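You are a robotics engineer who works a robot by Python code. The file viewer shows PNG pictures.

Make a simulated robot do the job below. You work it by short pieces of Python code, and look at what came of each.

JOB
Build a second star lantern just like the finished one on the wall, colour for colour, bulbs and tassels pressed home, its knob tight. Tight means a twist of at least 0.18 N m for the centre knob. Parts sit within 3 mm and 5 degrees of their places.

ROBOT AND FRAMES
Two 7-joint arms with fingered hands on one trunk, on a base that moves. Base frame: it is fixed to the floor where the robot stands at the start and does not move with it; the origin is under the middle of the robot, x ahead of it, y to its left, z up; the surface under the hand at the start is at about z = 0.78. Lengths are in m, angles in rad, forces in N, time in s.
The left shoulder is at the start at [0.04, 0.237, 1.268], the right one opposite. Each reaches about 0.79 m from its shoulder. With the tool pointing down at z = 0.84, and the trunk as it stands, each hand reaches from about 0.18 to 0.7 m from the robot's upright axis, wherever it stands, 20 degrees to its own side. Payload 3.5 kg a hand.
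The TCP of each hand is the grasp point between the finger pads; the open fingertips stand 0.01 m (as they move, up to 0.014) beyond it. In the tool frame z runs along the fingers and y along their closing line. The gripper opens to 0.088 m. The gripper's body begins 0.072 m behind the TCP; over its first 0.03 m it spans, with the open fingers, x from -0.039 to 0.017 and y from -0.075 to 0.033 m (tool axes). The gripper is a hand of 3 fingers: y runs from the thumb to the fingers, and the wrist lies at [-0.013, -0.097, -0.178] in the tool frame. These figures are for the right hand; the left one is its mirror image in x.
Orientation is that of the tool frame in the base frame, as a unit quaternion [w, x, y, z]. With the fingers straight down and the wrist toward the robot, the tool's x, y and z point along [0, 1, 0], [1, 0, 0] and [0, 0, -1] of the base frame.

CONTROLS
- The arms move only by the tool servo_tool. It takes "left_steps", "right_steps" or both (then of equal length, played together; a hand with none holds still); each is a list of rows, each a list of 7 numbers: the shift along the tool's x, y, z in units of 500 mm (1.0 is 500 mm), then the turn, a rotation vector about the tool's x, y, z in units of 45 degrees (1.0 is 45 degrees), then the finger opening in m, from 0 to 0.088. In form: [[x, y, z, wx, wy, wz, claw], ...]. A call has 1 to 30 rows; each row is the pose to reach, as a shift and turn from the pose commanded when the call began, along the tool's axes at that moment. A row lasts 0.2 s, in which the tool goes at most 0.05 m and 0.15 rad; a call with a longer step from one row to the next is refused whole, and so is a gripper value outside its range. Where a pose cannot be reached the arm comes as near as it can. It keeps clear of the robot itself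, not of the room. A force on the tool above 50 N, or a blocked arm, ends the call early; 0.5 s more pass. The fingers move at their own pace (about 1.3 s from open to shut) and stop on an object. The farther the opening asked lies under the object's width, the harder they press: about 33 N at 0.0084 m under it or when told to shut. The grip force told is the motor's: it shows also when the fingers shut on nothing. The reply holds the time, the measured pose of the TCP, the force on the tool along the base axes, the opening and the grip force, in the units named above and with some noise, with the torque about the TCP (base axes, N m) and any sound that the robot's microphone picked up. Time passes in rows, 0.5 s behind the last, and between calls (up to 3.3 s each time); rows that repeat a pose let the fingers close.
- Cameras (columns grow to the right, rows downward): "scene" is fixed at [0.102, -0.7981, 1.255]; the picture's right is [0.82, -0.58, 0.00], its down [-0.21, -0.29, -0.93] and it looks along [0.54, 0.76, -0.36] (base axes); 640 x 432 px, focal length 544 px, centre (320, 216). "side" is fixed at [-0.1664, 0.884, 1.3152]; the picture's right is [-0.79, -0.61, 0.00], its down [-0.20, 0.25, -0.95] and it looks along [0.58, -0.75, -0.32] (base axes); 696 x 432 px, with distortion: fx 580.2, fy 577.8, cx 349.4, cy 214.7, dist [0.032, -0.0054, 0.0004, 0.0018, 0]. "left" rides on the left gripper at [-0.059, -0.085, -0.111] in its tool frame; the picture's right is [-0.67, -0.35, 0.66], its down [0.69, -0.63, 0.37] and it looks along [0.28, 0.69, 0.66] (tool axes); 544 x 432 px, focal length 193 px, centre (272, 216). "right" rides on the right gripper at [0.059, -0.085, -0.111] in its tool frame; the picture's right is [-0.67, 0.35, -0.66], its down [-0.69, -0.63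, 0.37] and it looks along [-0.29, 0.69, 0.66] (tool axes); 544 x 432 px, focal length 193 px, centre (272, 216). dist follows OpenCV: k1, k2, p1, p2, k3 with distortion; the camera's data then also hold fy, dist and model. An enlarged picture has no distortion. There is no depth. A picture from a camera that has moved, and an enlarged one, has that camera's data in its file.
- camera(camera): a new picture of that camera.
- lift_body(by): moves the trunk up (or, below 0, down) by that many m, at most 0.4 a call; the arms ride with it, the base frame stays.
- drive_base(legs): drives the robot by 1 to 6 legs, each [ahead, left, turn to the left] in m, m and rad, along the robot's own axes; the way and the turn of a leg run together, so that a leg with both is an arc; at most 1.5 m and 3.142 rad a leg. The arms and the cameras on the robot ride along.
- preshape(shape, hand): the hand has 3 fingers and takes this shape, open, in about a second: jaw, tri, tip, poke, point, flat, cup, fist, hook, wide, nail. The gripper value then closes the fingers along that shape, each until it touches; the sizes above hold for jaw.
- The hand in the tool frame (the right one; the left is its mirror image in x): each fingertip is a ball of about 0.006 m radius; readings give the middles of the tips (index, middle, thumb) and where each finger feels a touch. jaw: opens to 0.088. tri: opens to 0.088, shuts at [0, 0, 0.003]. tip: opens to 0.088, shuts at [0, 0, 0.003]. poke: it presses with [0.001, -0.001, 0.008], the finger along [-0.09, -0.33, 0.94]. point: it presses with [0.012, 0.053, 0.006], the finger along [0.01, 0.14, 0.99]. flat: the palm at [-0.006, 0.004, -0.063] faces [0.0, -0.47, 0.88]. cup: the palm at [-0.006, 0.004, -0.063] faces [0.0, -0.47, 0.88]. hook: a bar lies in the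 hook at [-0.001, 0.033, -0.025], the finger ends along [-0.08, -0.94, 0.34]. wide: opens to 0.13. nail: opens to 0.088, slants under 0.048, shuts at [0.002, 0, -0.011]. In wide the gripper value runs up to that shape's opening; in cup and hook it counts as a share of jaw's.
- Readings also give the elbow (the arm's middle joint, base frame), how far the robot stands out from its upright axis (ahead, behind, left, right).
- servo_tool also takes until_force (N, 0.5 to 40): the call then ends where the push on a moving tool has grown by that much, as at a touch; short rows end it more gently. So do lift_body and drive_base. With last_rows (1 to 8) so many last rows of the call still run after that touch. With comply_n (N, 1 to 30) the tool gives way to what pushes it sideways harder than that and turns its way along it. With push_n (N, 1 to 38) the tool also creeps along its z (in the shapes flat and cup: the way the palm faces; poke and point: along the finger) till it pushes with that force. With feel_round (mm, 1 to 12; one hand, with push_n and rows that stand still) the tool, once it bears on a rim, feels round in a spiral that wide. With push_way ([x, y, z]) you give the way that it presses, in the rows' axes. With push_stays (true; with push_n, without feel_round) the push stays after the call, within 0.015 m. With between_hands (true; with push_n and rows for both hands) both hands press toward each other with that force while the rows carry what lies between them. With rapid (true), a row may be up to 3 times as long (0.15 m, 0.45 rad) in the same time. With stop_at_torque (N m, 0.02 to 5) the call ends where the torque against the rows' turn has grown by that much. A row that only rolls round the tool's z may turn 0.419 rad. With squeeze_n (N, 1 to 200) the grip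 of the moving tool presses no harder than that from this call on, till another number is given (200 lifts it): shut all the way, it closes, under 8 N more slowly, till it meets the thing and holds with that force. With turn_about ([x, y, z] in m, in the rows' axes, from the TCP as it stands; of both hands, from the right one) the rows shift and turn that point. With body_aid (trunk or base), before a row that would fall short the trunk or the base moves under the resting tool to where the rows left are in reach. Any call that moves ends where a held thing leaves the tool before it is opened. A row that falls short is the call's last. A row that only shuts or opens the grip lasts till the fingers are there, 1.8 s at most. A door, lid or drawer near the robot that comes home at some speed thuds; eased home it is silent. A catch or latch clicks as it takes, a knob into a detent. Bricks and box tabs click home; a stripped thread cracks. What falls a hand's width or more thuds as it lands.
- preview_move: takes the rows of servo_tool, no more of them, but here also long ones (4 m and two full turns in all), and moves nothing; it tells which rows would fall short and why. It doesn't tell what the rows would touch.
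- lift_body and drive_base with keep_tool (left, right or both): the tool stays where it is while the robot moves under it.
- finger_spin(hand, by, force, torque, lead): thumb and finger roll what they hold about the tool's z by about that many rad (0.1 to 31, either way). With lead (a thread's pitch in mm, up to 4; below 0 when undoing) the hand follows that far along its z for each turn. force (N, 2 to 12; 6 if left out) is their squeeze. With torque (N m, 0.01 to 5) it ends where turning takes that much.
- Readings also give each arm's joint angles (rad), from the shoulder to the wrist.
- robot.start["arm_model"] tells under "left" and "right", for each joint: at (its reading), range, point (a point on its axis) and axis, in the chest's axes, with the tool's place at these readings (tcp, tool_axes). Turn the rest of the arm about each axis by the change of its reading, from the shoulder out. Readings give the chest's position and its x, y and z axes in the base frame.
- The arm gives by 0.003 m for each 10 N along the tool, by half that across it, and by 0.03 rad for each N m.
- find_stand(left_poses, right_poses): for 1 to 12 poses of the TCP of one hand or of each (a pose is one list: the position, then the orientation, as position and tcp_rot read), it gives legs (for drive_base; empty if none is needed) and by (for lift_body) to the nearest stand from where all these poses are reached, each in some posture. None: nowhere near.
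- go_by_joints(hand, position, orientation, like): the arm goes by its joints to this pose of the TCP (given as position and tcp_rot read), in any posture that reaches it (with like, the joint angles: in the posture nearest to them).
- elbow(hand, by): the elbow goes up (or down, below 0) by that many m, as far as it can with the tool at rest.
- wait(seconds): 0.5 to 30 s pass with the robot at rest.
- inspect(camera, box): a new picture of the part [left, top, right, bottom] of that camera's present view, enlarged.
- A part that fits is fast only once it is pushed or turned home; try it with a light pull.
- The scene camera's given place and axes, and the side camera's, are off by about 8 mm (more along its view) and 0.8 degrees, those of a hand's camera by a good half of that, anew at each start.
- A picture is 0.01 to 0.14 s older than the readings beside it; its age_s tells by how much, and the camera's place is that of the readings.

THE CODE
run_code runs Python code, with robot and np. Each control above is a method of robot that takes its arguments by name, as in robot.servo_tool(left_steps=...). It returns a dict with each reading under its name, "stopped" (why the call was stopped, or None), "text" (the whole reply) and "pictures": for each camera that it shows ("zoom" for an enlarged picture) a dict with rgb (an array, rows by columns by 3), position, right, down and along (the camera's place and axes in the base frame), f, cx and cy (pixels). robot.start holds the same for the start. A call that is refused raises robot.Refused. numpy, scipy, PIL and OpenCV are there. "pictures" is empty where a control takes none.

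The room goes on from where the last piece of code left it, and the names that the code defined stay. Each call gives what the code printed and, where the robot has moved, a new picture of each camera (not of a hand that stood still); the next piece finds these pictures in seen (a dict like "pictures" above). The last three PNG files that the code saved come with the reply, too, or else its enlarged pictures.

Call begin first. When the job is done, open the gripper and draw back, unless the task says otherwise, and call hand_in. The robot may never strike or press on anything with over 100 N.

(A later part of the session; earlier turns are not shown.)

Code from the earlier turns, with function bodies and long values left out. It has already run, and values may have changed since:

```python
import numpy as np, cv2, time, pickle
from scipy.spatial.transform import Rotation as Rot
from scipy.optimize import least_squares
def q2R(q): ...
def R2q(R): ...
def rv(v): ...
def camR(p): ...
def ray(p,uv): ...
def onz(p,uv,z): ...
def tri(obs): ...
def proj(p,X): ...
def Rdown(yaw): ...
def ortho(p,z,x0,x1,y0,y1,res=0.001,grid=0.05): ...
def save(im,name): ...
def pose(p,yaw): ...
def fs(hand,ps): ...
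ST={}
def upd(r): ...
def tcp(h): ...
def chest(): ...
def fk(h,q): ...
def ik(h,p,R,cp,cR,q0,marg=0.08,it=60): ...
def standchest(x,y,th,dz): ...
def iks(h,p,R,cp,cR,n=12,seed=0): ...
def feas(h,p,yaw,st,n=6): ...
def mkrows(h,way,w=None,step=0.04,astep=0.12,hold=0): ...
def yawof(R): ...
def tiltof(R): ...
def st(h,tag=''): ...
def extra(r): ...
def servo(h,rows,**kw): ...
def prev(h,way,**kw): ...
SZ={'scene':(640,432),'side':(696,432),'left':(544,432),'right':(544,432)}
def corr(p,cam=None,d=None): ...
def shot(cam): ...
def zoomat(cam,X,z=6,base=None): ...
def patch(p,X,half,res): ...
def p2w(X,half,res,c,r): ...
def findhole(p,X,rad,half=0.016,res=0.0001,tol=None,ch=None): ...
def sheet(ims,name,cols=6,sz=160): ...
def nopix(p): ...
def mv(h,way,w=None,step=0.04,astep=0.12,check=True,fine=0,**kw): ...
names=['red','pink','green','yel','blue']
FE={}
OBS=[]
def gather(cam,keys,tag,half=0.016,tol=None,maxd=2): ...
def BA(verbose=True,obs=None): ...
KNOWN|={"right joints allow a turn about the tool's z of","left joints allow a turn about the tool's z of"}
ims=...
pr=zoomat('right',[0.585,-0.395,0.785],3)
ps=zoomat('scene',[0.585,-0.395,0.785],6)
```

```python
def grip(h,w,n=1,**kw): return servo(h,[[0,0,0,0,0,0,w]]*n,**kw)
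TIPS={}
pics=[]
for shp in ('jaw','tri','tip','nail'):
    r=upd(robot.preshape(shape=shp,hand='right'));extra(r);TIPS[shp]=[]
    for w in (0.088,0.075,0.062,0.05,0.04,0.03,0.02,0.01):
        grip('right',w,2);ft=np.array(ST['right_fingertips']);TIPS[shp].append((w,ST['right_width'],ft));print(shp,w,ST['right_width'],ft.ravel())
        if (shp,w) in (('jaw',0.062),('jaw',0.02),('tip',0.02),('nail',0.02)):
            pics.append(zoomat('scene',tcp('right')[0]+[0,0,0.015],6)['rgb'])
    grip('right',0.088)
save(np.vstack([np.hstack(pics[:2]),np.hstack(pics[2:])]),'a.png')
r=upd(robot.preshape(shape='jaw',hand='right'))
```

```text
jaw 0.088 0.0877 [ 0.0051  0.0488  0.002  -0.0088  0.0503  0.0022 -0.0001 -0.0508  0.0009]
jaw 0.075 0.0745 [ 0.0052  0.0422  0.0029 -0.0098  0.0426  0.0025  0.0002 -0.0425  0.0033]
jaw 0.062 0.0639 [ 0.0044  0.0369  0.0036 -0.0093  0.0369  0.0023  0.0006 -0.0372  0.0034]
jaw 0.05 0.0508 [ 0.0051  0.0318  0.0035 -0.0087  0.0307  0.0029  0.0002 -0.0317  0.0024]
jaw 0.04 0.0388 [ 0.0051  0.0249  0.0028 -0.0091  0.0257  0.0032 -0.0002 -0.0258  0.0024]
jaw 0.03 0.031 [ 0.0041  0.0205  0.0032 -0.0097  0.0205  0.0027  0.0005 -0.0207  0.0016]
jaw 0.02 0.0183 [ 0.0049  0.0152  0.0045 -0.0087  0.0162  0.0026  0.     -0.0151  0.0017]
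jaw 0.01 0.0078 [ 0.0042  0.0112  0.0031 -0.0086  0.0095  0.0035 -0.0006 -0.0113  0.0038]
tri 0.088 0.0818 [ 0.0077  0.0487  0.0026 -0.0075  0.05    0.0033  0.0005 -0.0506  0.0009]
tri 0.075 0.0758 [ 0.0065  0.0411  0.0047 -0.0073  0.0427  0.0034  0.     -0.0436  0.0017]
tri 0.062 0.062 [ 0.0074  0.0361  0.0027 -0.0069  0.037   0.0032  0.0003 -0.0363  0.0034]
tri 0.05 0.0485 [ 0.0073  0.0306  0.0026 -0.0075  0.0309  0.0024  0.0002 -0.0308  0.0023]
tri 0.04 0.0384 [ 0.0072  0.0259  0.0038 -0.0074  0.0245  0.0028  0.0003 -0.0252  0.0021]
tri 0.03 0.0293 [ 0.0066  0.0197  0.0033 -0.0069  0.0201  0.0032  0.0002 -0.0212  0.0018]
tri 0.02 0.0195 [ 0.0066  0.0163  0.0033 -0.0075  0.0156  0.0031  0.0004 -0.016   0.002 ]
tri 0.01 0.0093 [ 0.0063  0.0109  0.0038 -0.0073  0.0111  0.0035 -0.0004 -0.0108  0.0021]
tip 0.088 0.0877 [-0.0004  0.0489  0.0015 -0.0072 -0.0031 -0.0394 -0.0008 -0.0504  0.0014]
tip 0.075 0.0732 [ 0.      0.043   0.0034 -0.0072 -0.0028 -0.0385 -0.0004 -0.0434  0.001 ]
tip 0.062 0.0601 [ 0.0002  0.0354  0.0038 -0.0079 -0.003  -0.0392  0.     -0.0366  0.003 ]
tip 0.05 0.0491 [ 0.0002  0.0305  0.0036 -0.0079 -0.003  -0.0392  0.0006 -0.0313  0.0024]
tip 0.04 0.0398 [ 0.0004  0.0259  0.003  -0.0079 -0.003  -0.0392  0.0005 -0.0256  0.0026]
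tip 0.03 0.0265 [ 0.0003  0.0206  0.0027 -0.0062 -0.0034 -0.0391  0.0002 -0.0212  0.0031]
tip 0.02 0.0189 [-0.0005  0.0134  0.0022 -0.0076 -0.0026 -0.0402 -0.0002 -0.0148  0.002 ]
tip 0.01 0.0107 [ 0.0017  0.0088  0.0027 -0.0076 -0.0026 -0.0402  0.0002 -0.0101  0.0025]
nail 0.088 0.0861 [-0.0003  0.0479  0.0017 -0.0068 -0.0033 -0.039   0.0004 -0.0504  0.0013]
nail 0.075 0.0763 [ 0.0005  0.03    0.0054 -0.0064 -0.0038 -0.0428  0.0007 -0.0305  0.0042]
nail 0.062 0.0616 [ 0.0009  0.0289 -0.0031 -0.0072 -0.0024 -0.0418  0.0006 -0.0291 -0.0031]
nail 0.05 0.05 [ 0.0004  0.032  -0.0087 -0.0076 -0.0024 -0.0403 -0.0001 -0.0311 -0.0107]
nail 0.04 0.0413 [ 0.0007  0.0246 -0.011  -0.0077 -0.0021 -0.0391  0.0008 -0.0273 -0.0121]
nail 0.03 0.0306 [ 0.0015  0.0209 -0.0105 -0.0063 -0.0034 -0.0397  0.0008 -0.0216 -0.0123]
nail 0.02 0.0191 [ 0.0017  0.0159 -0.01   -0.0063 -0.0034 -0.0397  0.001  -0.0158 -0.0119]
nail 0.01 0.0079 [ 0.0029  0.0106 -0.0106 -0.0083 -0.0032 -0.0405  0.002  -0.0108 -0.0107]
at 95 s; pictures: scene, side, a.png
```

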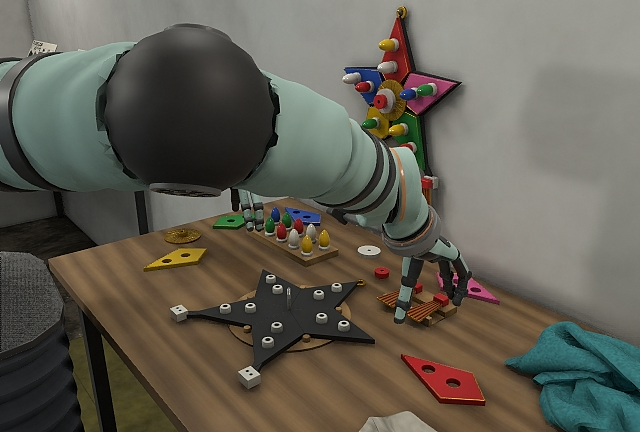

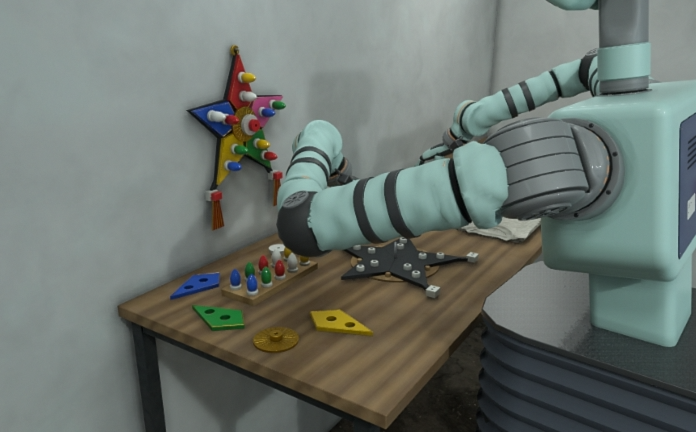

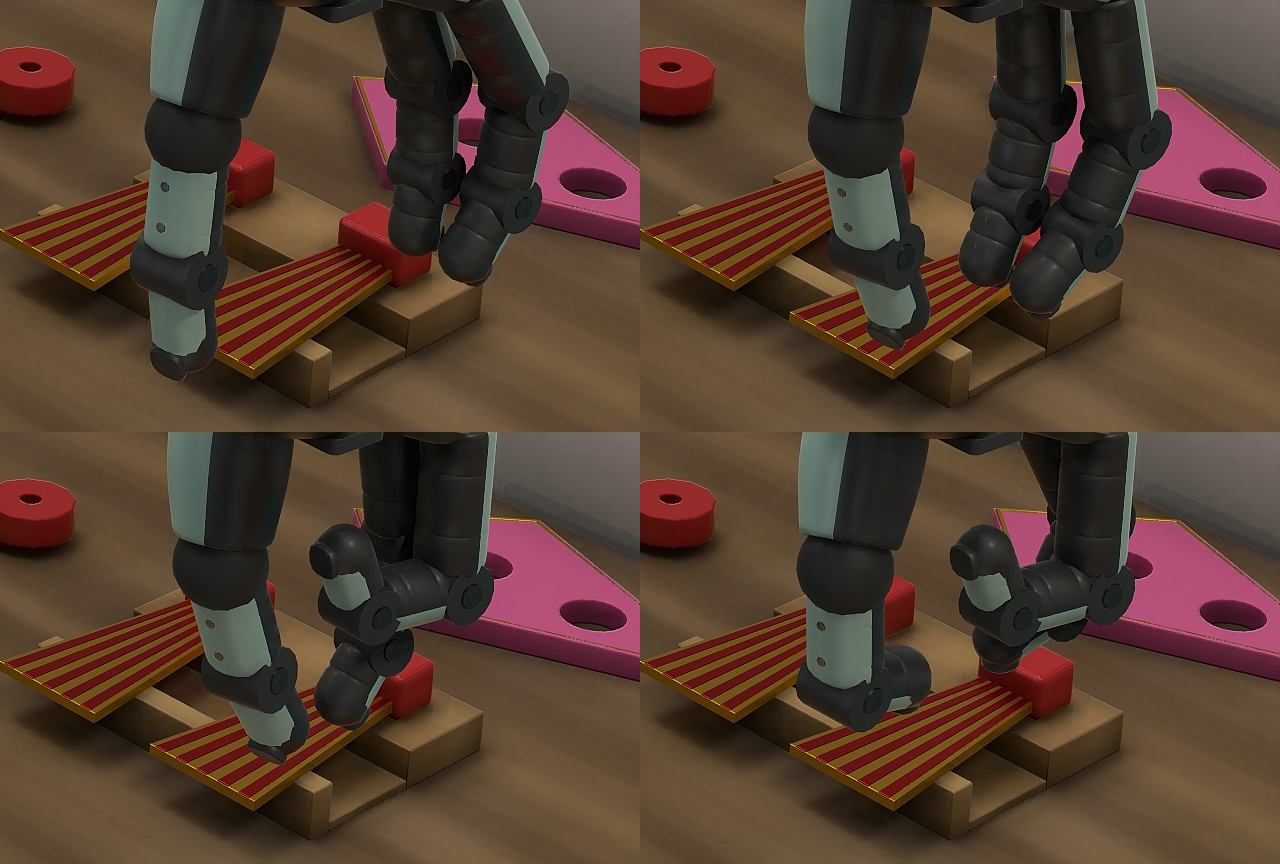

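```python
lib6=r'''
def mosaic(cam,z=3,box=None):
    W,H=SZ[cam];box=box or [0,0,W,H];w,h=W/z,H/z
    nx=int(np.ceil((box[2]-box[0])/w-1e-6));ny=int(np.ceil((box[3]-box[1])/h-1e-6))
    base=robot.camera(camera=cam)['pictures'][cam];f=base['f']*z;cx=base['cx']*z;cy=base['cy']*z
    out=np.zeros((int(H*z),int(W*z),3),np.uint8)
    for i in range(ny):
        for j in range(nx):
            l=min(box[0]+j*w,W-w);t=min(box[1]+i*h,H-h)
            p=robot.inspect(camera=cam,box=[float(l),float(t),float(l+w),float(t+h)])['pictures']['zoom'];s=f/p['f']
            M=np.array([[s,0,cx-0.5-s*(p['cx']-0.5)],[0,s,cy-0.5-s*(p['cy']-0.5)]])
            a=cv2.warpAffine(p['rgb'],M,out.shape[1::-1],flags=cv2.INTER_LINEAR,borderMode=cv2.BORDER_REPLICATE)
            m=cv2.warpAffine(np.ones(p['rgb'].shape[:2],np.uint8),M,out.shape[1::-1],flags=cv2.INTER_NEAREST);m=cv2.dilate(m,np.ones((3,3)))>0
            out[m]=a[m]
    q={k:p[k] for k in('position','right','down','along')};q.update(f=f,cx=cx,cy=cy,rgb=out)
    return corr(q,cam)
def samp(p,X):
    X=np.asarray(X);uv=(proj(p,X.reshape(-1,3))-0.5).astype(np.float32).reshape(X.shape[:-1]+(2,))
    if uv.ndim==2: uv=uv[None]
    return cv2.remap(np.ascontiguousarray(p['rgb']),uv[...,0],uv[...,1],cv2.INTER_LINEAR).astype(np.float32).reshape(X.shape[:-1]+(3,))
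def fitcirc(p,X,rad,span=0.003,Rp=np.eye(3),fix=False,arc=None):
    # strongest colour edge on radial lines, robust circle fit, in the plane through X
    c=np.array(X,float);r=rad
    for sp in (span,span/2,0.0008):
        an=np.linspace(0,2*np.pi,90,endpoint=False) if arc is None else np.radians(np.linspace(arc[0],arc[1],60));d=np.c_[np.cos(an),np.sin(an),0*an];rr=np.linspace(r-sp,r+sp,int(2*sp/0.00005)+1)
        g=samp(p,c+(d@Rp.T)[:,None,:]*rr[None,:,None]);g=cv2.GaussianBlur(g,(0,0),sigmaX=3,sigmaY=0.5)
        e=np.linalg.norm(np.gradient(g,axis=1),axis=2);k=e.argmax(1);pts=d[:,:2]*rr[k][:,None]
        best=None;rs=np.random.RandomState(0)
        for it in range(150):
            a=pts[rs.choice(len(pts),3,replace=False)]
            try: s=np.linalg.solve(np.c_[2*a,np.ones(3)],(a**2).sum(1))
            except Exception: continue
            r1=np.sqrt(max(s[2]+s[0]**2+s[1]**2,0))
            if abs(r1-rad)>max(0.0008,0.1*rad): continue
            n=(np.abs(np.linalg.norm(pts-s[:2],axis=1)-r1)<0.00025).sum()
            if best is None or n>best[0]: best=(n,[s[0],s[1],r1])
        x0=best[1] if best else [0,0,r]
        s=least_squares(lambda x:(np.linalg.norm(pts-x[:2],axis=1)-(rad if fix else x[2]))/0.00015,x0,loss='cauchy',x_scale=0.001)
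        c=c+Rp@np.r_[s.x[:2],0];r=rad if fix else s.x[2]
    return c,r,float((np.abs(s.fun)<2).mean())
'''
open('lib6.py','w').write(lib6); exec(lib6)
mv('left',([0.47,0.17,0.92],-20));upd(robot.wait(seconds=0.5));st('left')
L1=mosaic('left',3)
mv('left',([0.64,0.20,0.93],-10));upd(robot.wait(seconds=0.5));st('left')
L2=mosaic('left',3)
save(ortho(L1,0.7875,0.2,0.7,-0.05,0.40,0.0005,0.05),'o1.png')
save(ortho(L2,0.7875,0.5,0.9,-0.08,0.40,0.0005,0.05),'o2.png')
```

```text
left [0.4703 0.1719 0.9184] yaw -20.4 tilt 0.4 w 0.0877 g 0.1 F [-0.4, -0.2, 0.4] elb [0.2528, 0.4726, 1.0683] q [ 0.96  1.15 -0.78  2.24  1.33 -1.51  1.34] 
 left [0.6404 0.2004 0.9313] yaw -9.8 tilt 0.2 w 0.0877 g 0.0 F [0.8, 0.1, -0.3] elb [0.3162, 0.4051, 1.0678] q [ 1.19  0.9  -0.8   1.52  1.35 -1.44  1.03]
at 101 s; pictures: scene, left, side, o1.png, o2.png
```

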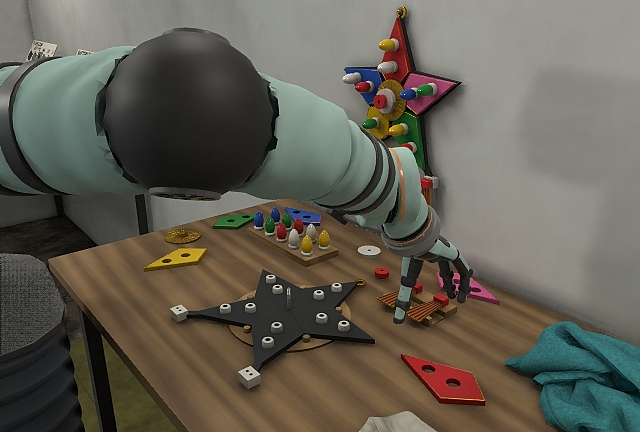

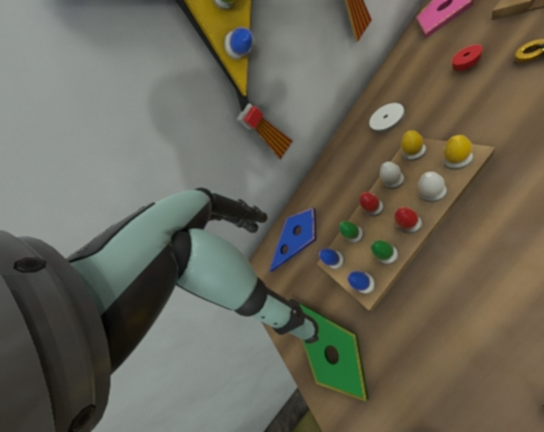

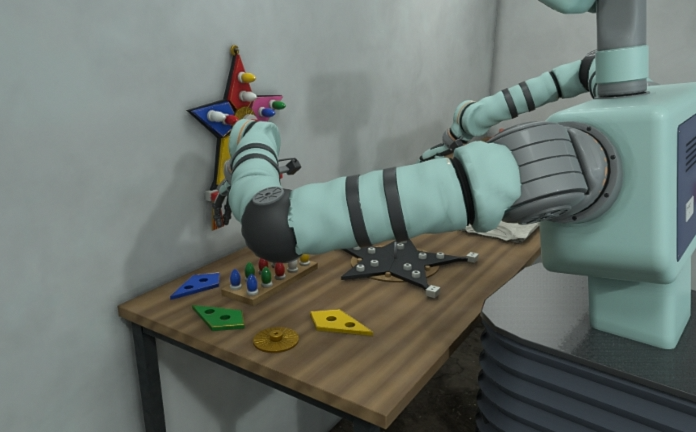

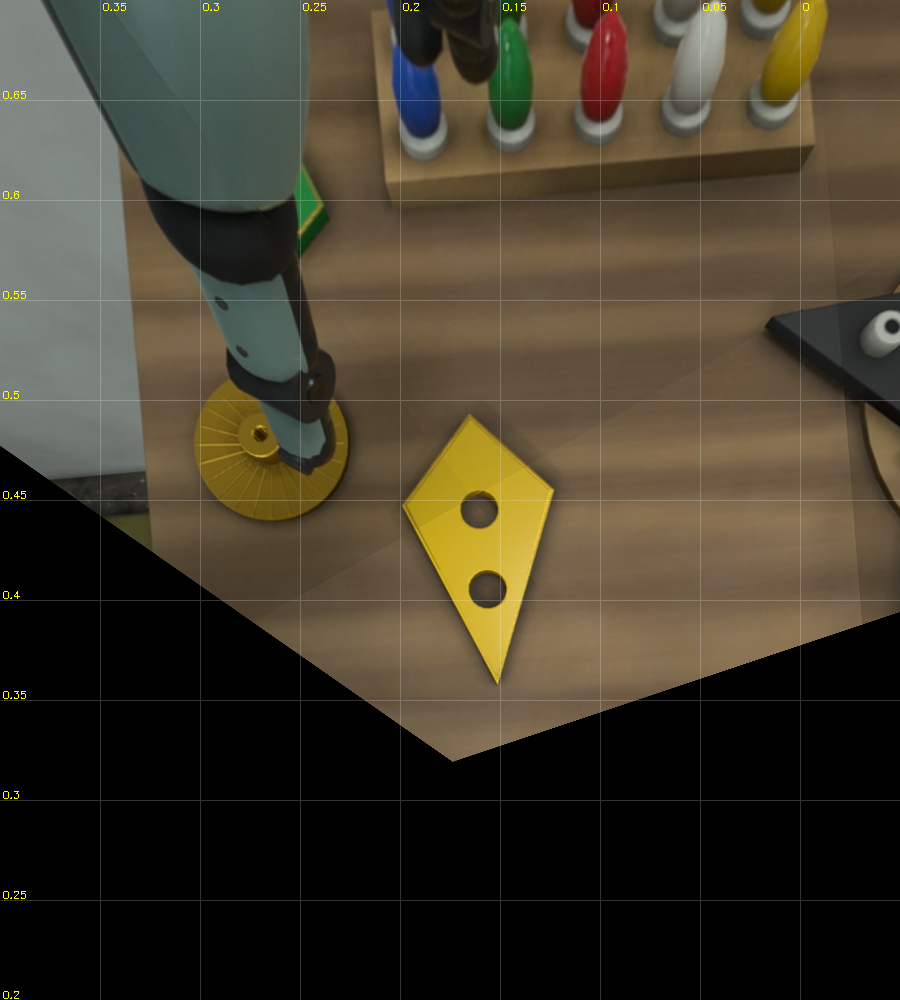

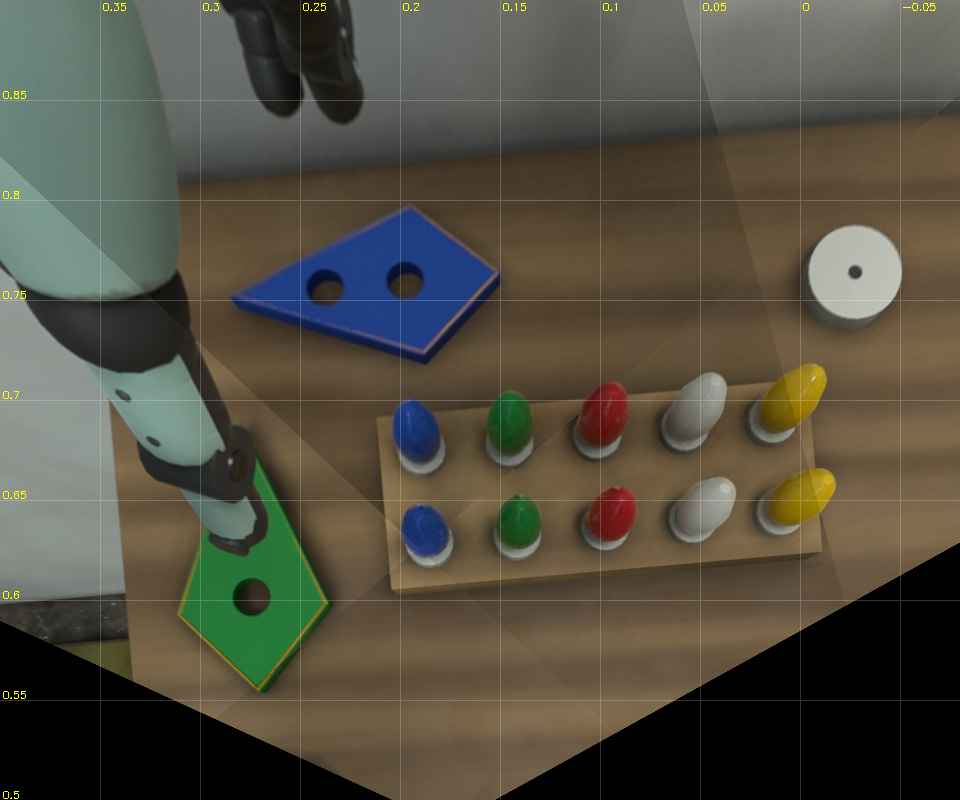

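```python
ZT=0.7795;ZP=0.7875
G={'Pyel':[(0.445,0.1603),(0.4053,0.156)],'Pgreen':[(0.6015,0.274),(0.6415,0.278)],'Pblue':[(0.760,0.1975),(0.756,0.2375)],'Pred':[(0.5895,-0.4075),(0.5835,-0.368)],'Ppink':[(0.81,-0.22),(0.813,-0.26)]}
for k,v in G.items():
    for j in(0,1): FE[k+'io'[j]]=(np.array([*v[j],ZP]),0.0096)
ims=[]
def addhole(k,p,tag,span=0.003,add=True):
    X,rad=FE[k];c,r,q=fitcirc(p,X,rad,span)
    im=patch(p,c,0.016,0.0001).copy();cv2.circle(im,(160,160),int(r/0.0001),(0,255,0),1);ims.append((tag+' '+k+' %.2f'%q,im))
    print(tag,k,c,round(r,5),round(q,2))
    if q>0.6 and add: OBS.append(dict(cam=p['cam'],view=tag,k=k,p=nopix(p),uv=proj(p,c)[0]))
    return c
for k in('Pyeli','Pyelo'): addhole(k,L1,'L1')
for k in('Pgreeni','Pbluei','Pblueo'): addhole(k,L2,'L2')
for k in('Predi','Predo'): addhole(k,zoomat('right',FE[k][0]),'R9')
for k in [a for a in FE if a[0]=='P' and 'pink' not in a]:
    for cam,tag in(('scene','S'),('side','D')):
        addhole(k,zoomat(cam,FE[k][0]),tag,0.004)
sheet(ims,'s.png',8,140)
p=zoomat('right',[0.80,-0.24,ZP],3);R9=p
save(ortho(p,ZP,0.66,0.9,-0.35,-0.12,0.0003,0.01),'o1.png')
```

```text
L1 Pyeli [0.4455 0.1605 0.7875] 0.00944 0.99
L1 Pyelo [0.4057 0.1564 0.7875] 0.00943 1.0
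L2 Pgreeni [0.6018 0.2744 0.7875] 0.00944 1.0
L2 Pbluei [0.76   0.1977 0.7875] 0.0093 0.97
L2 Pblueo [0.7564 0.2377 0.7875] 0.00926 0.99
R9 Predi [ 0.5901 -0.4081  0.7875] 0.00944 1.0
R9 Predo [ 0.584  -0.3686  0.7875] 0.00945 1.0
S Pyeli [0.4453 0.1591 0.7875] 0.00946 0.98
D Pyeli [0.4454 0.1588 0.7875] 0.00943 1.0
S Pyelo [0.4056 0.155  0.7875] 0.00945 0.99
D Pyelo [0.4058 0.1546 0.7875] 0.00943 1.0
S Pgreeni [0.6002 0.2745 0.7875] 0.00943 0.9
D Pgreeni [0.6    0.2746 0.7875] 0.00938 0.87
S Pgreeno [0.64   0.2774 0.7875] 0.00944 0.91
D Pgreeno [0.6397 0.2777 0.7875] 0.00939 0.9
S Pbluei [0.7573 0.1979 0.7875] 0.00942 0.92
D Pbluei [0.7569 0.1984 0.7875] 0.00935 0.96
S Pblueo [0.7536 0.2377 0.7875] 0.00946 1.0
D Pblueo [0.7533 0.2381 0.7875] 0.00936 0.98
S Predi [ 0.5899 -0.4077  0.7875] 0.00946 1.0
D Predi [ 0.5927 -0.4072  0.7875] 0.00927 0.54
S Predo [ 0.5838 -0.3682  0.7875] 0.00946 1.0
D Predo [ 0.5819 -0.3672  0.7875] 0.00943 0.59
at 101 s; pictures: s.png, o1.png
```

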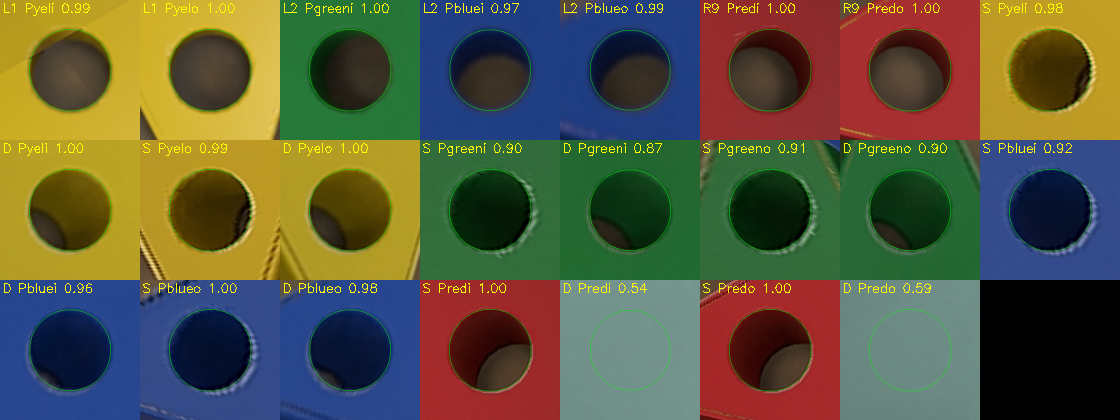

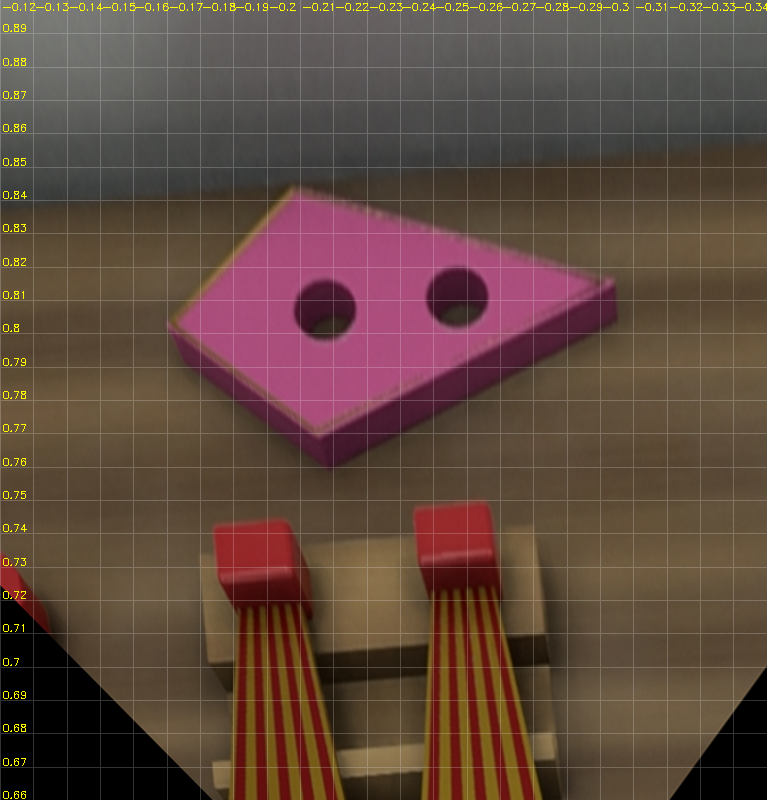

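```python
BA();
L1=corr(L1);L2=corr(L2)
save(np.hstack([ortho(L1,0.0,0.65,0.9,0.85,1.35,0.001,0.05),ortho(L2,0.0,0.65,0.9,0.85,1.35,0.001,0.05)]),'o1.png')
Sm=mosaic('scene',2,[0,216,320,432]);Dm=mosaic('side',2,[348,216,696,432])
save(np.vstack([ortho(Sm,ZT,0.18,0.32,-0.3,0.35,0.0006,0.02),ortho(Dm,ZT,0.18,0.32,-0.3,0.35,0.0006,0.02)]),'o2.png')
```

```text
scene [ 1.51 -1.43  9.39] [-0.29 -0.47 -0.46] sd [0.81 0.77 0.81] rms mm 0.094
side [-4.66  1.13 13.09] [-0.34  0.   -0.1 ] sd [1.15 1.37 1.  ] rms mm 0.090
left [ 0.96 -6.8   0.12] [0.05 0.03 0.17] sd [0.32 0.24 0.29] rms mm 0.085
right [-1.47  2.25 -6.2 ] [ 0.22  0.05 -0.14] sd [0.28 0.21 0.26] rms mm 0.146
Pbluei [0.7585 0.1985 0.7876] [0.4  0.33 0.5 ] 3
Pblueo [0.7549 0.2385 0.7876] [0.42 0.35 0.52] 3
Pgreeni [0.6008 0.2754 0.7877] [0.32 0.33 0.51] 3
Pgreeno [0.6408 0.2785 0.7876] [0.37 0.35 0.53] 2
Predi [ 0.5902 -0.4084  0.7867] [0.34 0.28 0.52] 2
Predo [ 0.5841 -0.3688  0.7868] [0.33 0.26 0.53] 2
Pyeli [0.4455 0.1601 0.7877] [0.25 0.27 0.47] 3
Pyelo [0.4056 0.156  0.7877] [0.24 0.28 0.47] 3
bluei [ 0.5179 -0.0752  0.8012] [0.13 0.14 0.35] 13
blueo [ 0.527  -0.0363  0.8013] [0.14 0.15 0.36] 13
greeni [ 0.457  -0.1764  0.8011] [0.14 0.15 0.36] 13
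greeno [ 0.4268 -0.2025  0.8012] [0.15 0.16 0.35] 10
knob [ 0.7164 -0.1173  0.7933] [0.26 0.22 0.39] 12
pinki [ 0.5281 -0.1928  0.8012] [0.15 0.16 0.36] 12
pinko [ 0.5437 -0.2297  0.8011] [0.17 0.18 0.36] 11
redi [ 0.5657 -0.1304  0.8012] [0.15 0.15 0.35] 14
redo [ 0.6055 -0.1269  0.8012] [0.17 0.16 0.36] 14
ros [0.4813 0.2648 0.7927] [31.1  29.92 25.27] 1
white [ 0.7618 -0.0255  0.7872] [0.31 0.25 0.41] 10
yeli [ 0.4508 -0.1036  0.8013] [0.13 0.14 0.35] 11
yelo [ 0.4165 -0.0829  0.8013] [0.14 0.15 0.36] 9
views {'L1': np.float64(0.33), 'L2': np.float64(0.51), 'R9': np.float64(0.1), 'l1': np.float64(0.74), 'l2': np.float64(0.33), 'l3': np.float64(1.54), 'l4': np.float64(0.35), 'r0': np.float64(0.12), 'r1': np.float64(0.44), 'r2': np.float64(0.4), 'r3': np.float64(0.37), 'r4': np.float64(1.33), 'r5': np.float64(0.51), 'r6': np.float64(1.05), 'r7': np.float64(1.52), 'r8': np.float64(0.37)}
worst [('r2', 'greeni', np.float64(0.82)), ('r3', 'greeni', np.float64(0.51)), ('r7', 'white', np.float64(0.35)), ('r7', 'knob', np.float64(0.22)), ('S', 'greeni', np.float64(0.22)), ('D', 'white', np.float64(0.19))]
at 101 s; pictures: o1.png, o2.png
```

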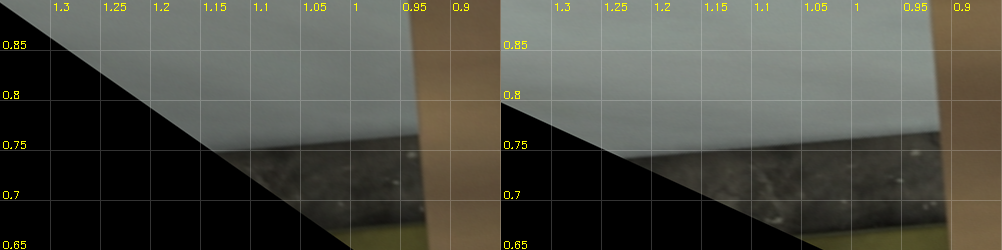

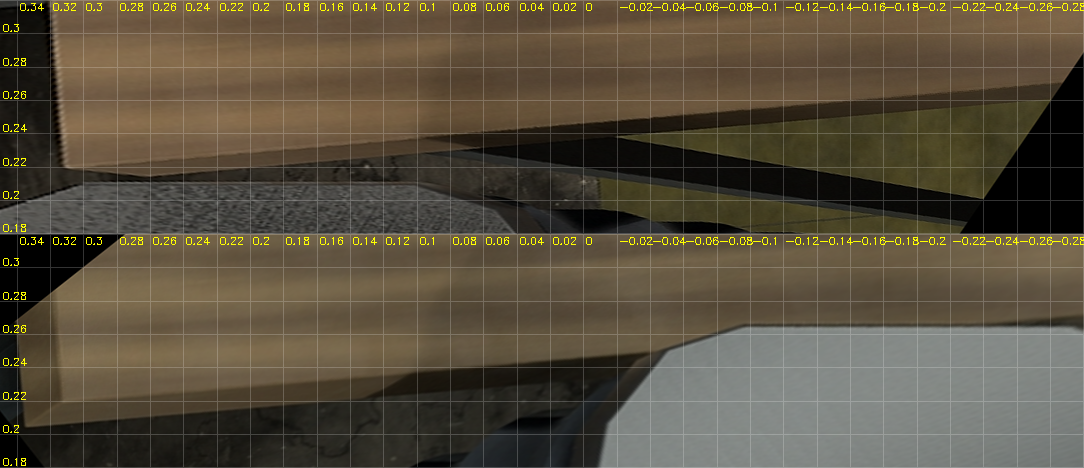

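```python
def standchest(x,y,th,dz):
    Rz=rv([0,0,th]);pit=0.042-0.94*dz
    return np.array([x,y,0])+Rz@np.array([-0.0173-0.286*dz,0.0045,1.2605+1.02*dz]), Rz@rv([0,pit,0])
SOCK={k:FE[k][0].copy() for k in [n+j for n in names for j in 'io']}
# fit the regular pattern
def pat(x): return np.array([[x[0]+r*np.cos(x[2]-i*np.radians(72)),x[1]+r*np.sin(x[2]-i*np.radians(72))] for i in range(5) for r in x[3:5]])
s=least_squares(lambda x:(pat(x)-np.array([v[:2] for v in SOCK.values()])).ravel(),[0.5,-0.13,0.08,0.06,0.1]);FR=s.x;print(FR,np.degrees(FR[2]),np.abs(s.fun).max())
for way in ([([0.588,-0.395,0.85],Rdown(np.radians(9))),([0.577,-0.129,0.85],Rdown(np.radians(-85)))],):
    print(robot.preview_move(right_steps=mkrows('right',way))['text'])
cp,cR=chest()
for p,y in(([0.588,-0.395,0.79],9),([0.577,-0.129,0.80],-85)):
    print(p,y)
    for q,pts in sorted(iks('right',p,Rdown(np.radians(y)),cp,cR,24),key=lambda a:a[1][3][2]): print(np.round(q,2),pts[3])
```

```text
[ 0.5039 -0.1357  0.0858  0.0621  0.1021] 4.913364774523145 0.00012243728832303513
every row is in reach
right fingertips at the last pose, as now bent (base frame): [[0.586, -0.177, 0.847], [0.572, -0.18, 0.847], [0.572, -0.08, 0.85]]
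[0.588, -0.395, 0.79] 9
[ 0.61  0.39  0.38  1.38  0.93 -1.59  0.07] [ 0.2277 -0.3446  0.8943]
[ 0.74  0.16  0.72  1.39  0.71 -1.71 -0.15] [ 0.256  -0.2797  0.8948]
[0.75 0.14 0.75 1.39 2.78 1.71 1.92] [ 0.2587 -0.2745  0.8961]
[0.76 0.14 0.76 1.39 2.78 1.72 1.91] [ 0.2593 -0.2735  0.8964]
[ 0.55  0.71 -0.02  1.38  1.14 -1.34  0.27] [ 0.2095 -0.4188  0.9298]
[ 0.59  0.92 -0.32  1.38  1.25 -1.13  0.37] [ 0.2092 -0.4577  0.9723]
[ 1.21 -0.08  1.53  1.4   2.29  1.64  1.4 ] [ 0.3281 -0.1881  0.9749]
[ 1.26 -0.08  1.61  1.4   0.08 -1.62 -0.81] [ 0.334  -0.1848  0.9853]
[ 0.64  1.02 -0.48  1.38  1.3  -1.02  0.41] [ 0.2127 -0.4716  0.9968]
[ 1.31 -0.07  1.69  1.4   0.02 -1.59 -0.87] [ 0.3402 -0.1819  0.9972]
[ 0.68  1.07 -0.58  1.38  1.32 -0.96  0.43] [ 0.2155 -0.4774  1.0105]
[ 0.71  1.11 -0.66  1.39  1.34 -0.91  0.45] [ 0.2183 -0.4812  1.0217]
[ 1.    1.26 -1.2   1.4  -2.05  0.62 -2.92] [ 0.2399 -0.4884  1.0843]
[ 1.    1.26 -1.2   1.4  -2.05  0.62 -2.92] [ 0.24   -0.4883  1.0844]
[ 1.    1.26 -1.2   1.4  -2.04  0.62 -2.92] [ 0.2401 -0.4883  1.0846]
[ 1.    1.26 -1.2   1.4  -2.04  0.62 -2.92] [ 0.2401 -0.4883  1.0846]
[ 1.22  1.29 -1.55  1.4  -1.92  0.45 -2.79] [ 0.2566 -0.4817  1.1179]
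[ 1.72  1.14 -2.4   1.39 -2.2   0.02 -1.88] [ 0.3064 -0.4334  1.1848]
[ 1.72  1.14 -2.41  1.39  0.81 -0.02  1.42] [ 0.3069 -0.4328  1.1853]
[ 1.73  1.13 -2.43  1.39  2.77  0.01 -0.54] [ 0.3087 -0.4303  1.1869]
[ 1.74  1.12 -2.44  1.39 -0.67 -0.01  2.92] [ 0.3091 -0.4297  1.1873]
[0.577, -0.129, 0.8] -85
[ 1.01 -0.19  0.05  0.98  1.46  2.45 -2.42] [ 0.2899 -0.1376  0.9466]
[ 1.02 -0.11 -0.12  0.98  1.56  2.56 -2.43] [ 0.2982 -0.1571  0.9467]
[ 1.02 -0.23  0.11  0.98  0.1  -2.4   2.55] [ 0.287  -0.1301  0.9476]
[ 1.02 -0.24  0.14  0.98  1.41  2.38 -2.41] [ 0.2859 -0.1274  0.9479]
[ 1.02 -0.24  0.14  0.98  0.05 -2.38  2.52] [ 0.2856 -0.1264  0.9482]
[ 1.02 -0.27  0.2   0.98 -0.03 -2.34  2.48] [ 0.2835 -0.1204  0.9495]
[ 1.03 -0.04 -0.26  0.98  0.72 -2.65  2.92] [ 0.3061 -0.1728  0.95  ]
[ 1.03 -0.3   0.27  0.98 -0.14 -2.29  2.42] [ 0.2807 -0.1126  0.9516]
[ 1.49  0.37 -1.52  1.   -2.77  2.16 -1.43] [ 0.3747 -0.2353  1.0728]
[ 1.5   0.37 -1.53  1.   -2.76  2.15 -1.42] [ 0.375  -0.2351  1.0744]
[ 1.51  0.37 -1.54  1.   -2.74  2.14 -1.41] [ 0.3754 -0.2346  1.0761]
[ 1.54  0.37 -1.61  1.   -2.65  2.09 -1.37] [ 0.377  -0.232   1.0835]
[ 1.56  0.37 -1.66  1.   -2.58  2.05 -1.34] [ 0.3782 -0.2297  1.0899]
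at 101 s; pictures: scene, side
```

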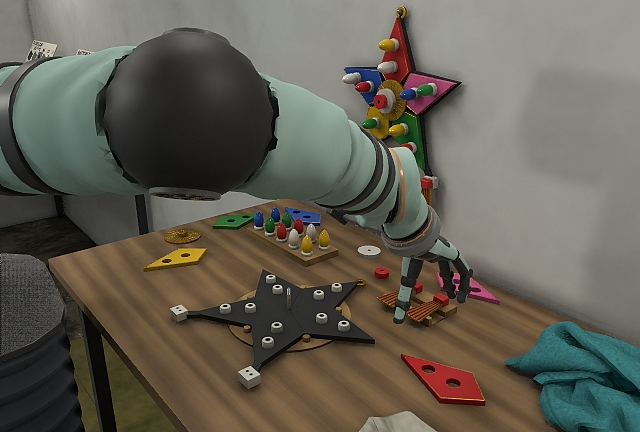

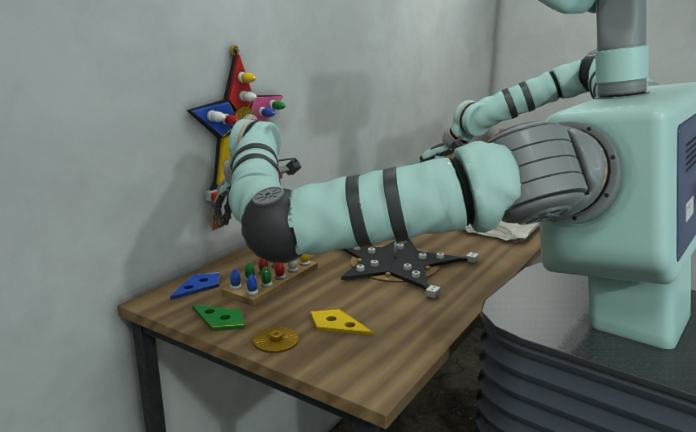

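```python
def u2(a): return np.array([np.cos(np.radians(a)),np.sin(np.radians(a)),0])
def panelpose(n):
    a,b=FE['P'+n+'i'][0],FE['P'+n+'o'][0];return (a+b)/2,np.degrees(np.arctan2(*(b-a)[[1,0]]))
def down(h,d,F=3,step=0.002,**kw):
    p,R=tcp(h);return servo(h,mkrows(h,[(p+[0,0,-d],R)],step=step),until_force=F,**kw)
def meanF(h,t=0.6):
    r=upd(robot.wait(seconds=t));return np.array(r[h+'_mean force'])
m,a=panelpose('red');g=m+u2(a)*(-0.007);print(m,a,g)
upd(robot.preshape(shape='tri',hand='right'))
mv('right',([g[0],g[1],0.83],a-90),w=0.078)
mv('right',([g[0],g[1],0.802],a-90),fine=2,step=0.015);st('right');print(meanF('right'))
save(zoomat('scene',g,5)['rgb'],'a.png');save(zoomat('right',g,3)['rgb'],'b.png')
```

```text
[ 0.5872 -0.3886  0.7867] 98.67900918418732 [ 0.5882 -0.3955  0.7867]
 right [ 0.5897 -0.3951  0.8029] yaw 8.8 tilt 0.0 w 0.0782 g 0.1 F [-0.3, 0.3, -0.2] elb [0.2567, -0.4779, 1.142] q [ 1.34  1.31 -1.7   1.43  1.46 -0.4   0.61] 
[-0.04  0.03 -0.01]
at 105 s; pictures: scene, right, side, a.png, b.png
```

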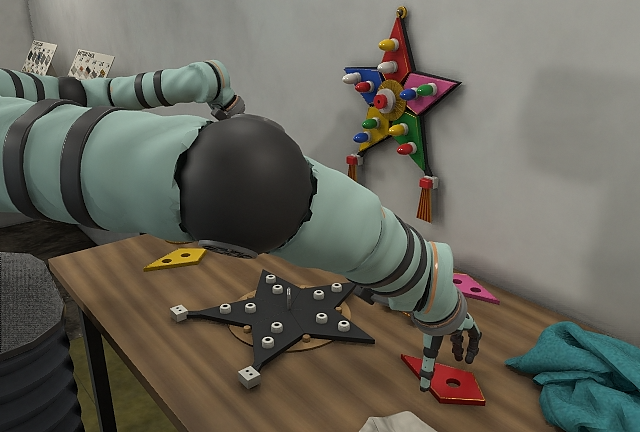

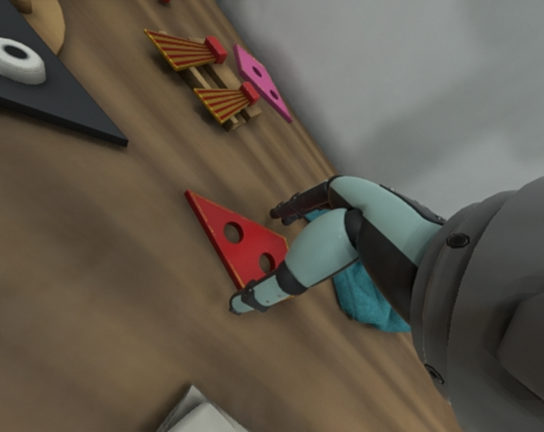

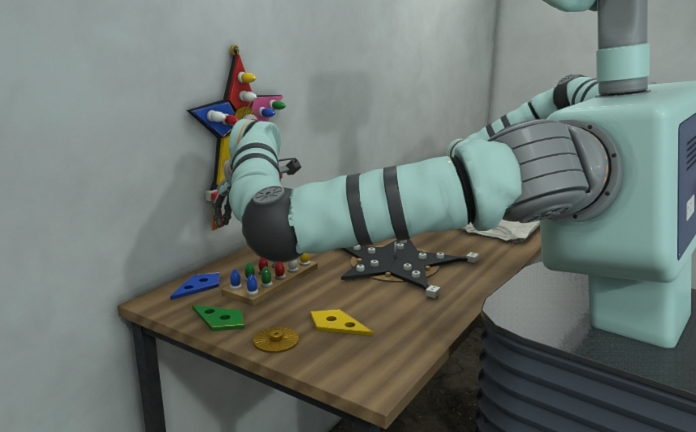

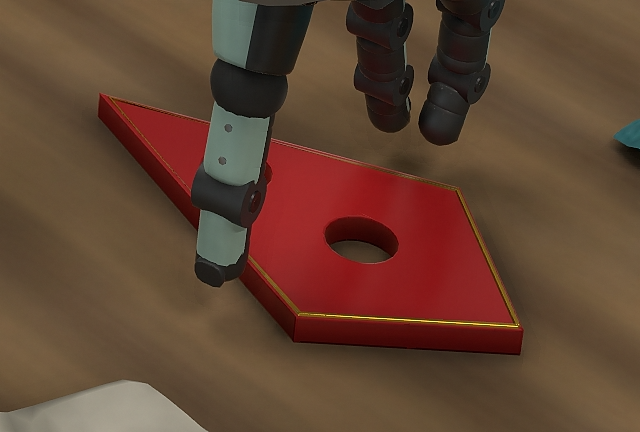

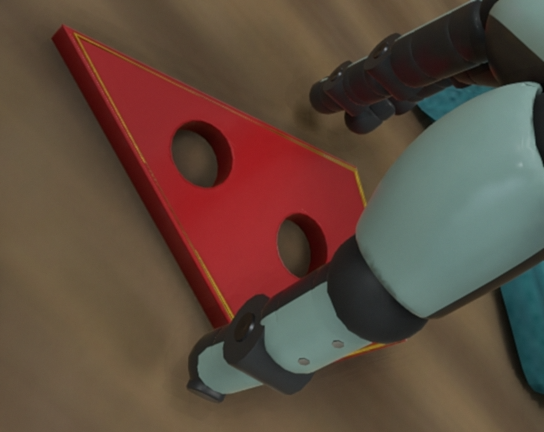

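```python
tgt=np.array([g[0],g[1],0.802]);Rt=Rdown(np.radians(a-90))
def errp(h,p,R):
    p1,R1=tcp(h);return np.round((p1-p)*1000,2),np.round(np.degrees(Rot.from_matrix(R1@R.T).as_rotvec()),2)
for i in range(5):
    servo('right',mkrows('right',[(tgt,Rt)],hold=1));e=errp('right',tgt,Rt);upd(robot.wait(seconds=1));print(e,errp('right',tgt,Rt),ST['right_elbow'])
for i in range(2):
    grip('right',0.078,3);print(errp('right',tgt,Rt))
```

```text
(array([-0.92, -0.79, -0.6 ]), array([ 0.42, -0.21, -0.49])) (array([-1.02, -0.49, -0.9 ]), array([ 0.42, -0.21, -0.49])) [0.2573, -0.4781, 1.1396]
(array([ 0.48, -0.49,  0.2 ]), array([-0.3 , -0.35,  0.08])) (array([ 0.48, -0.59,  0.3 ]), array([-0.3 , -0.35,  0.08])) [0.2593, -0.4779, 1.1442]
(array([-1.72,  1.51, -1.1 ]), array([-0.01,  0.16,  0.08])) (array([-1.72,  1.51, -0.9 ]), array([-0.01,  0.16,  0.08])) [0.2601, -0.4766, 1.1413]
(array([ 0.98, -1.29, -0.6 ]), array([-0.01,  0.16,  0.08])) (array([ 0.88, -1.19, -0.6 ]), array([-0.01,  0.16,  0.08])) [0.258, -0.4773, 1.1432]
(array([ 0.38, -0.59,  1.2 ]), array([-0.01,  0.16,  0.08])) (array([ 0.48, -0.59,  1.1 ]), array([-0.01,  0.16,  0.08])) [0.2577, -0.4778, 1.1395]
(array([ 0.48, -0.59,  1.1 ]), array([-0.01,  0.16,  0.08]))
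(array([ 0.48, -0.59,  1.1 ]), array([-0.01,  0.16,  0.08]))
at 114 s; pictures: scene, side
```

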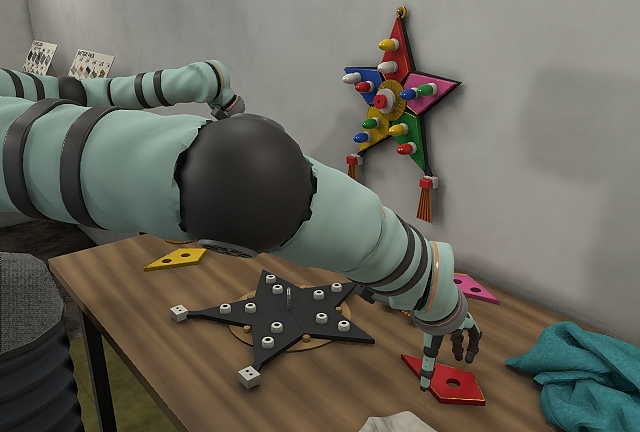

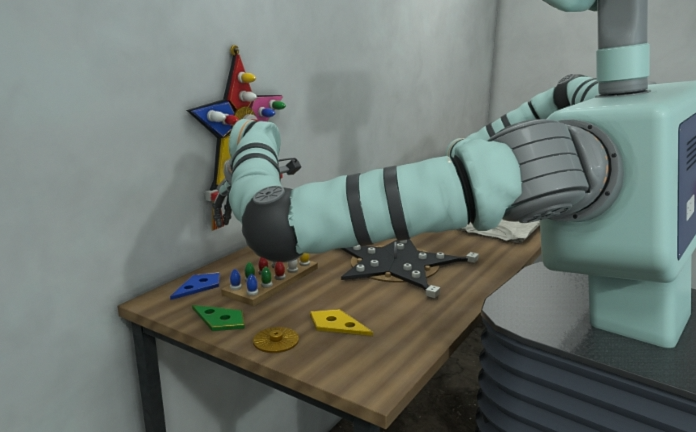

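```python
def nudge(h,d,rot=(0,0,0),hold=1,**kw):
    p,R=tcp(h);return servo(h,mkrows(h,[(p+np.array(d),rv(rot)@R)],hold=hold),**kw)
cum=np.zeros(3)
for d in ([0,0,0],[1,0,0],[1,0,0],[-1,0,0],[-1,0,0],[0,1,0],[0,-1,0],[0,0,1],[0,0,-1],[0.3,0,0],[0.3,0,0],[-0.3,0,0],[-0.3,0,0]):
    nudge('right',np.array(d)/1000);cum+=d
    c,r,q=fitcirc(zoomat('right',FE['Predo'][0],6),FE['Predo'][0]+[0,0,0.0005],0.0095)
    print(cum,errp('right',tgt,Rt),np.round((c-FE['Predo'][0])*1000,2),round(r*1000,2),q)
```

```text
[0. 0. 0.] (array([ 0.48, -0.59,  1.1 ]), array([-0.01,  0.16,  0.08])) [0.48 0.99 0.5 ] 9.56 1.0
[1. 0. 0.] (array([1.88, 0.71, 1.  ]), array([-0.01,  0.16,  0.08])) [ 0.11 -0.77  0.5 ] 9.49 1.0
[2. 0. 0.] (array([ 1.88, -0.39,  1.9 ]), array([-0.01,  0.16,  0.08])) [0.94 0.33 0.5 ] 9.53 1.0
[1. 0. 0.] (array([ 2.08, -0.69,  0.2 ]), array([-0.01,  0.16,  0.08])) [-0.38  0.57  0.5 ] 9.55 1.0
[0. 0. 0.] (array([-0.52,  0.11,  1.3 ]), array([-0.01,  0.16,  0.08])) [-0.47  0.62  0.5 ] 9.49 1.0
[0. 1. 0.] (array([-0.12,  0.11,  0.8 ]), array([-0.01,  0.16,  0.08])) [-0.26  0.34  0.5 ] 9.52 1.0
[0. 0. 0.] (array([-0.22,  0.01,  0.9 ]), array([-0.01,  0.16,  0.08])) [-0.35  0.35  0.5 ] 9.51 1.0
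[0. 0. 1.] (array([-1.52, -0.09,  1.4 ]), array([-0.01,  0.16,  0.08])) [-1.04  0.73  0.5 ] 9.47 1.0
[0. 0. 0.] (array([-0.92,  0.11,  1.3 ]), array([-0.01,  0.16,  0.08])) [0.19 0.45 0.5 ] 9.51 1.0
[0.3 0.  0. ] (array([-1.02,  0.11,  1.3 ]), array([-0.01,  0.16,  0.08])) [0.64 0.35 0.5 ] 9.54 1.0
[0.6 0.  0. ] (array([0.98, 0.61, 0.6 ]), array([-0.01,  0.16,  0.08])) [ 0.79 -1.38  0.5 ] 9.46 1.0
[0.3 0.  0. ] (array([ 0.38, -0.19,  0.4 ]), array([-0.01,  0.16,  0.08])) [-2.17 -0.08  0.5 ] 9.44 1.0
[0. 0. 0.] (array([ 0.38, -0.19,  0.3 ]), array([-0.01,  0.16,  0.08])) [-1.77  0.19  0.5 ] 9.43 1.0
at 121 s; pictures: scene, side, 453_zoom.png, 456_zoom.png, 459_zoom.png
```

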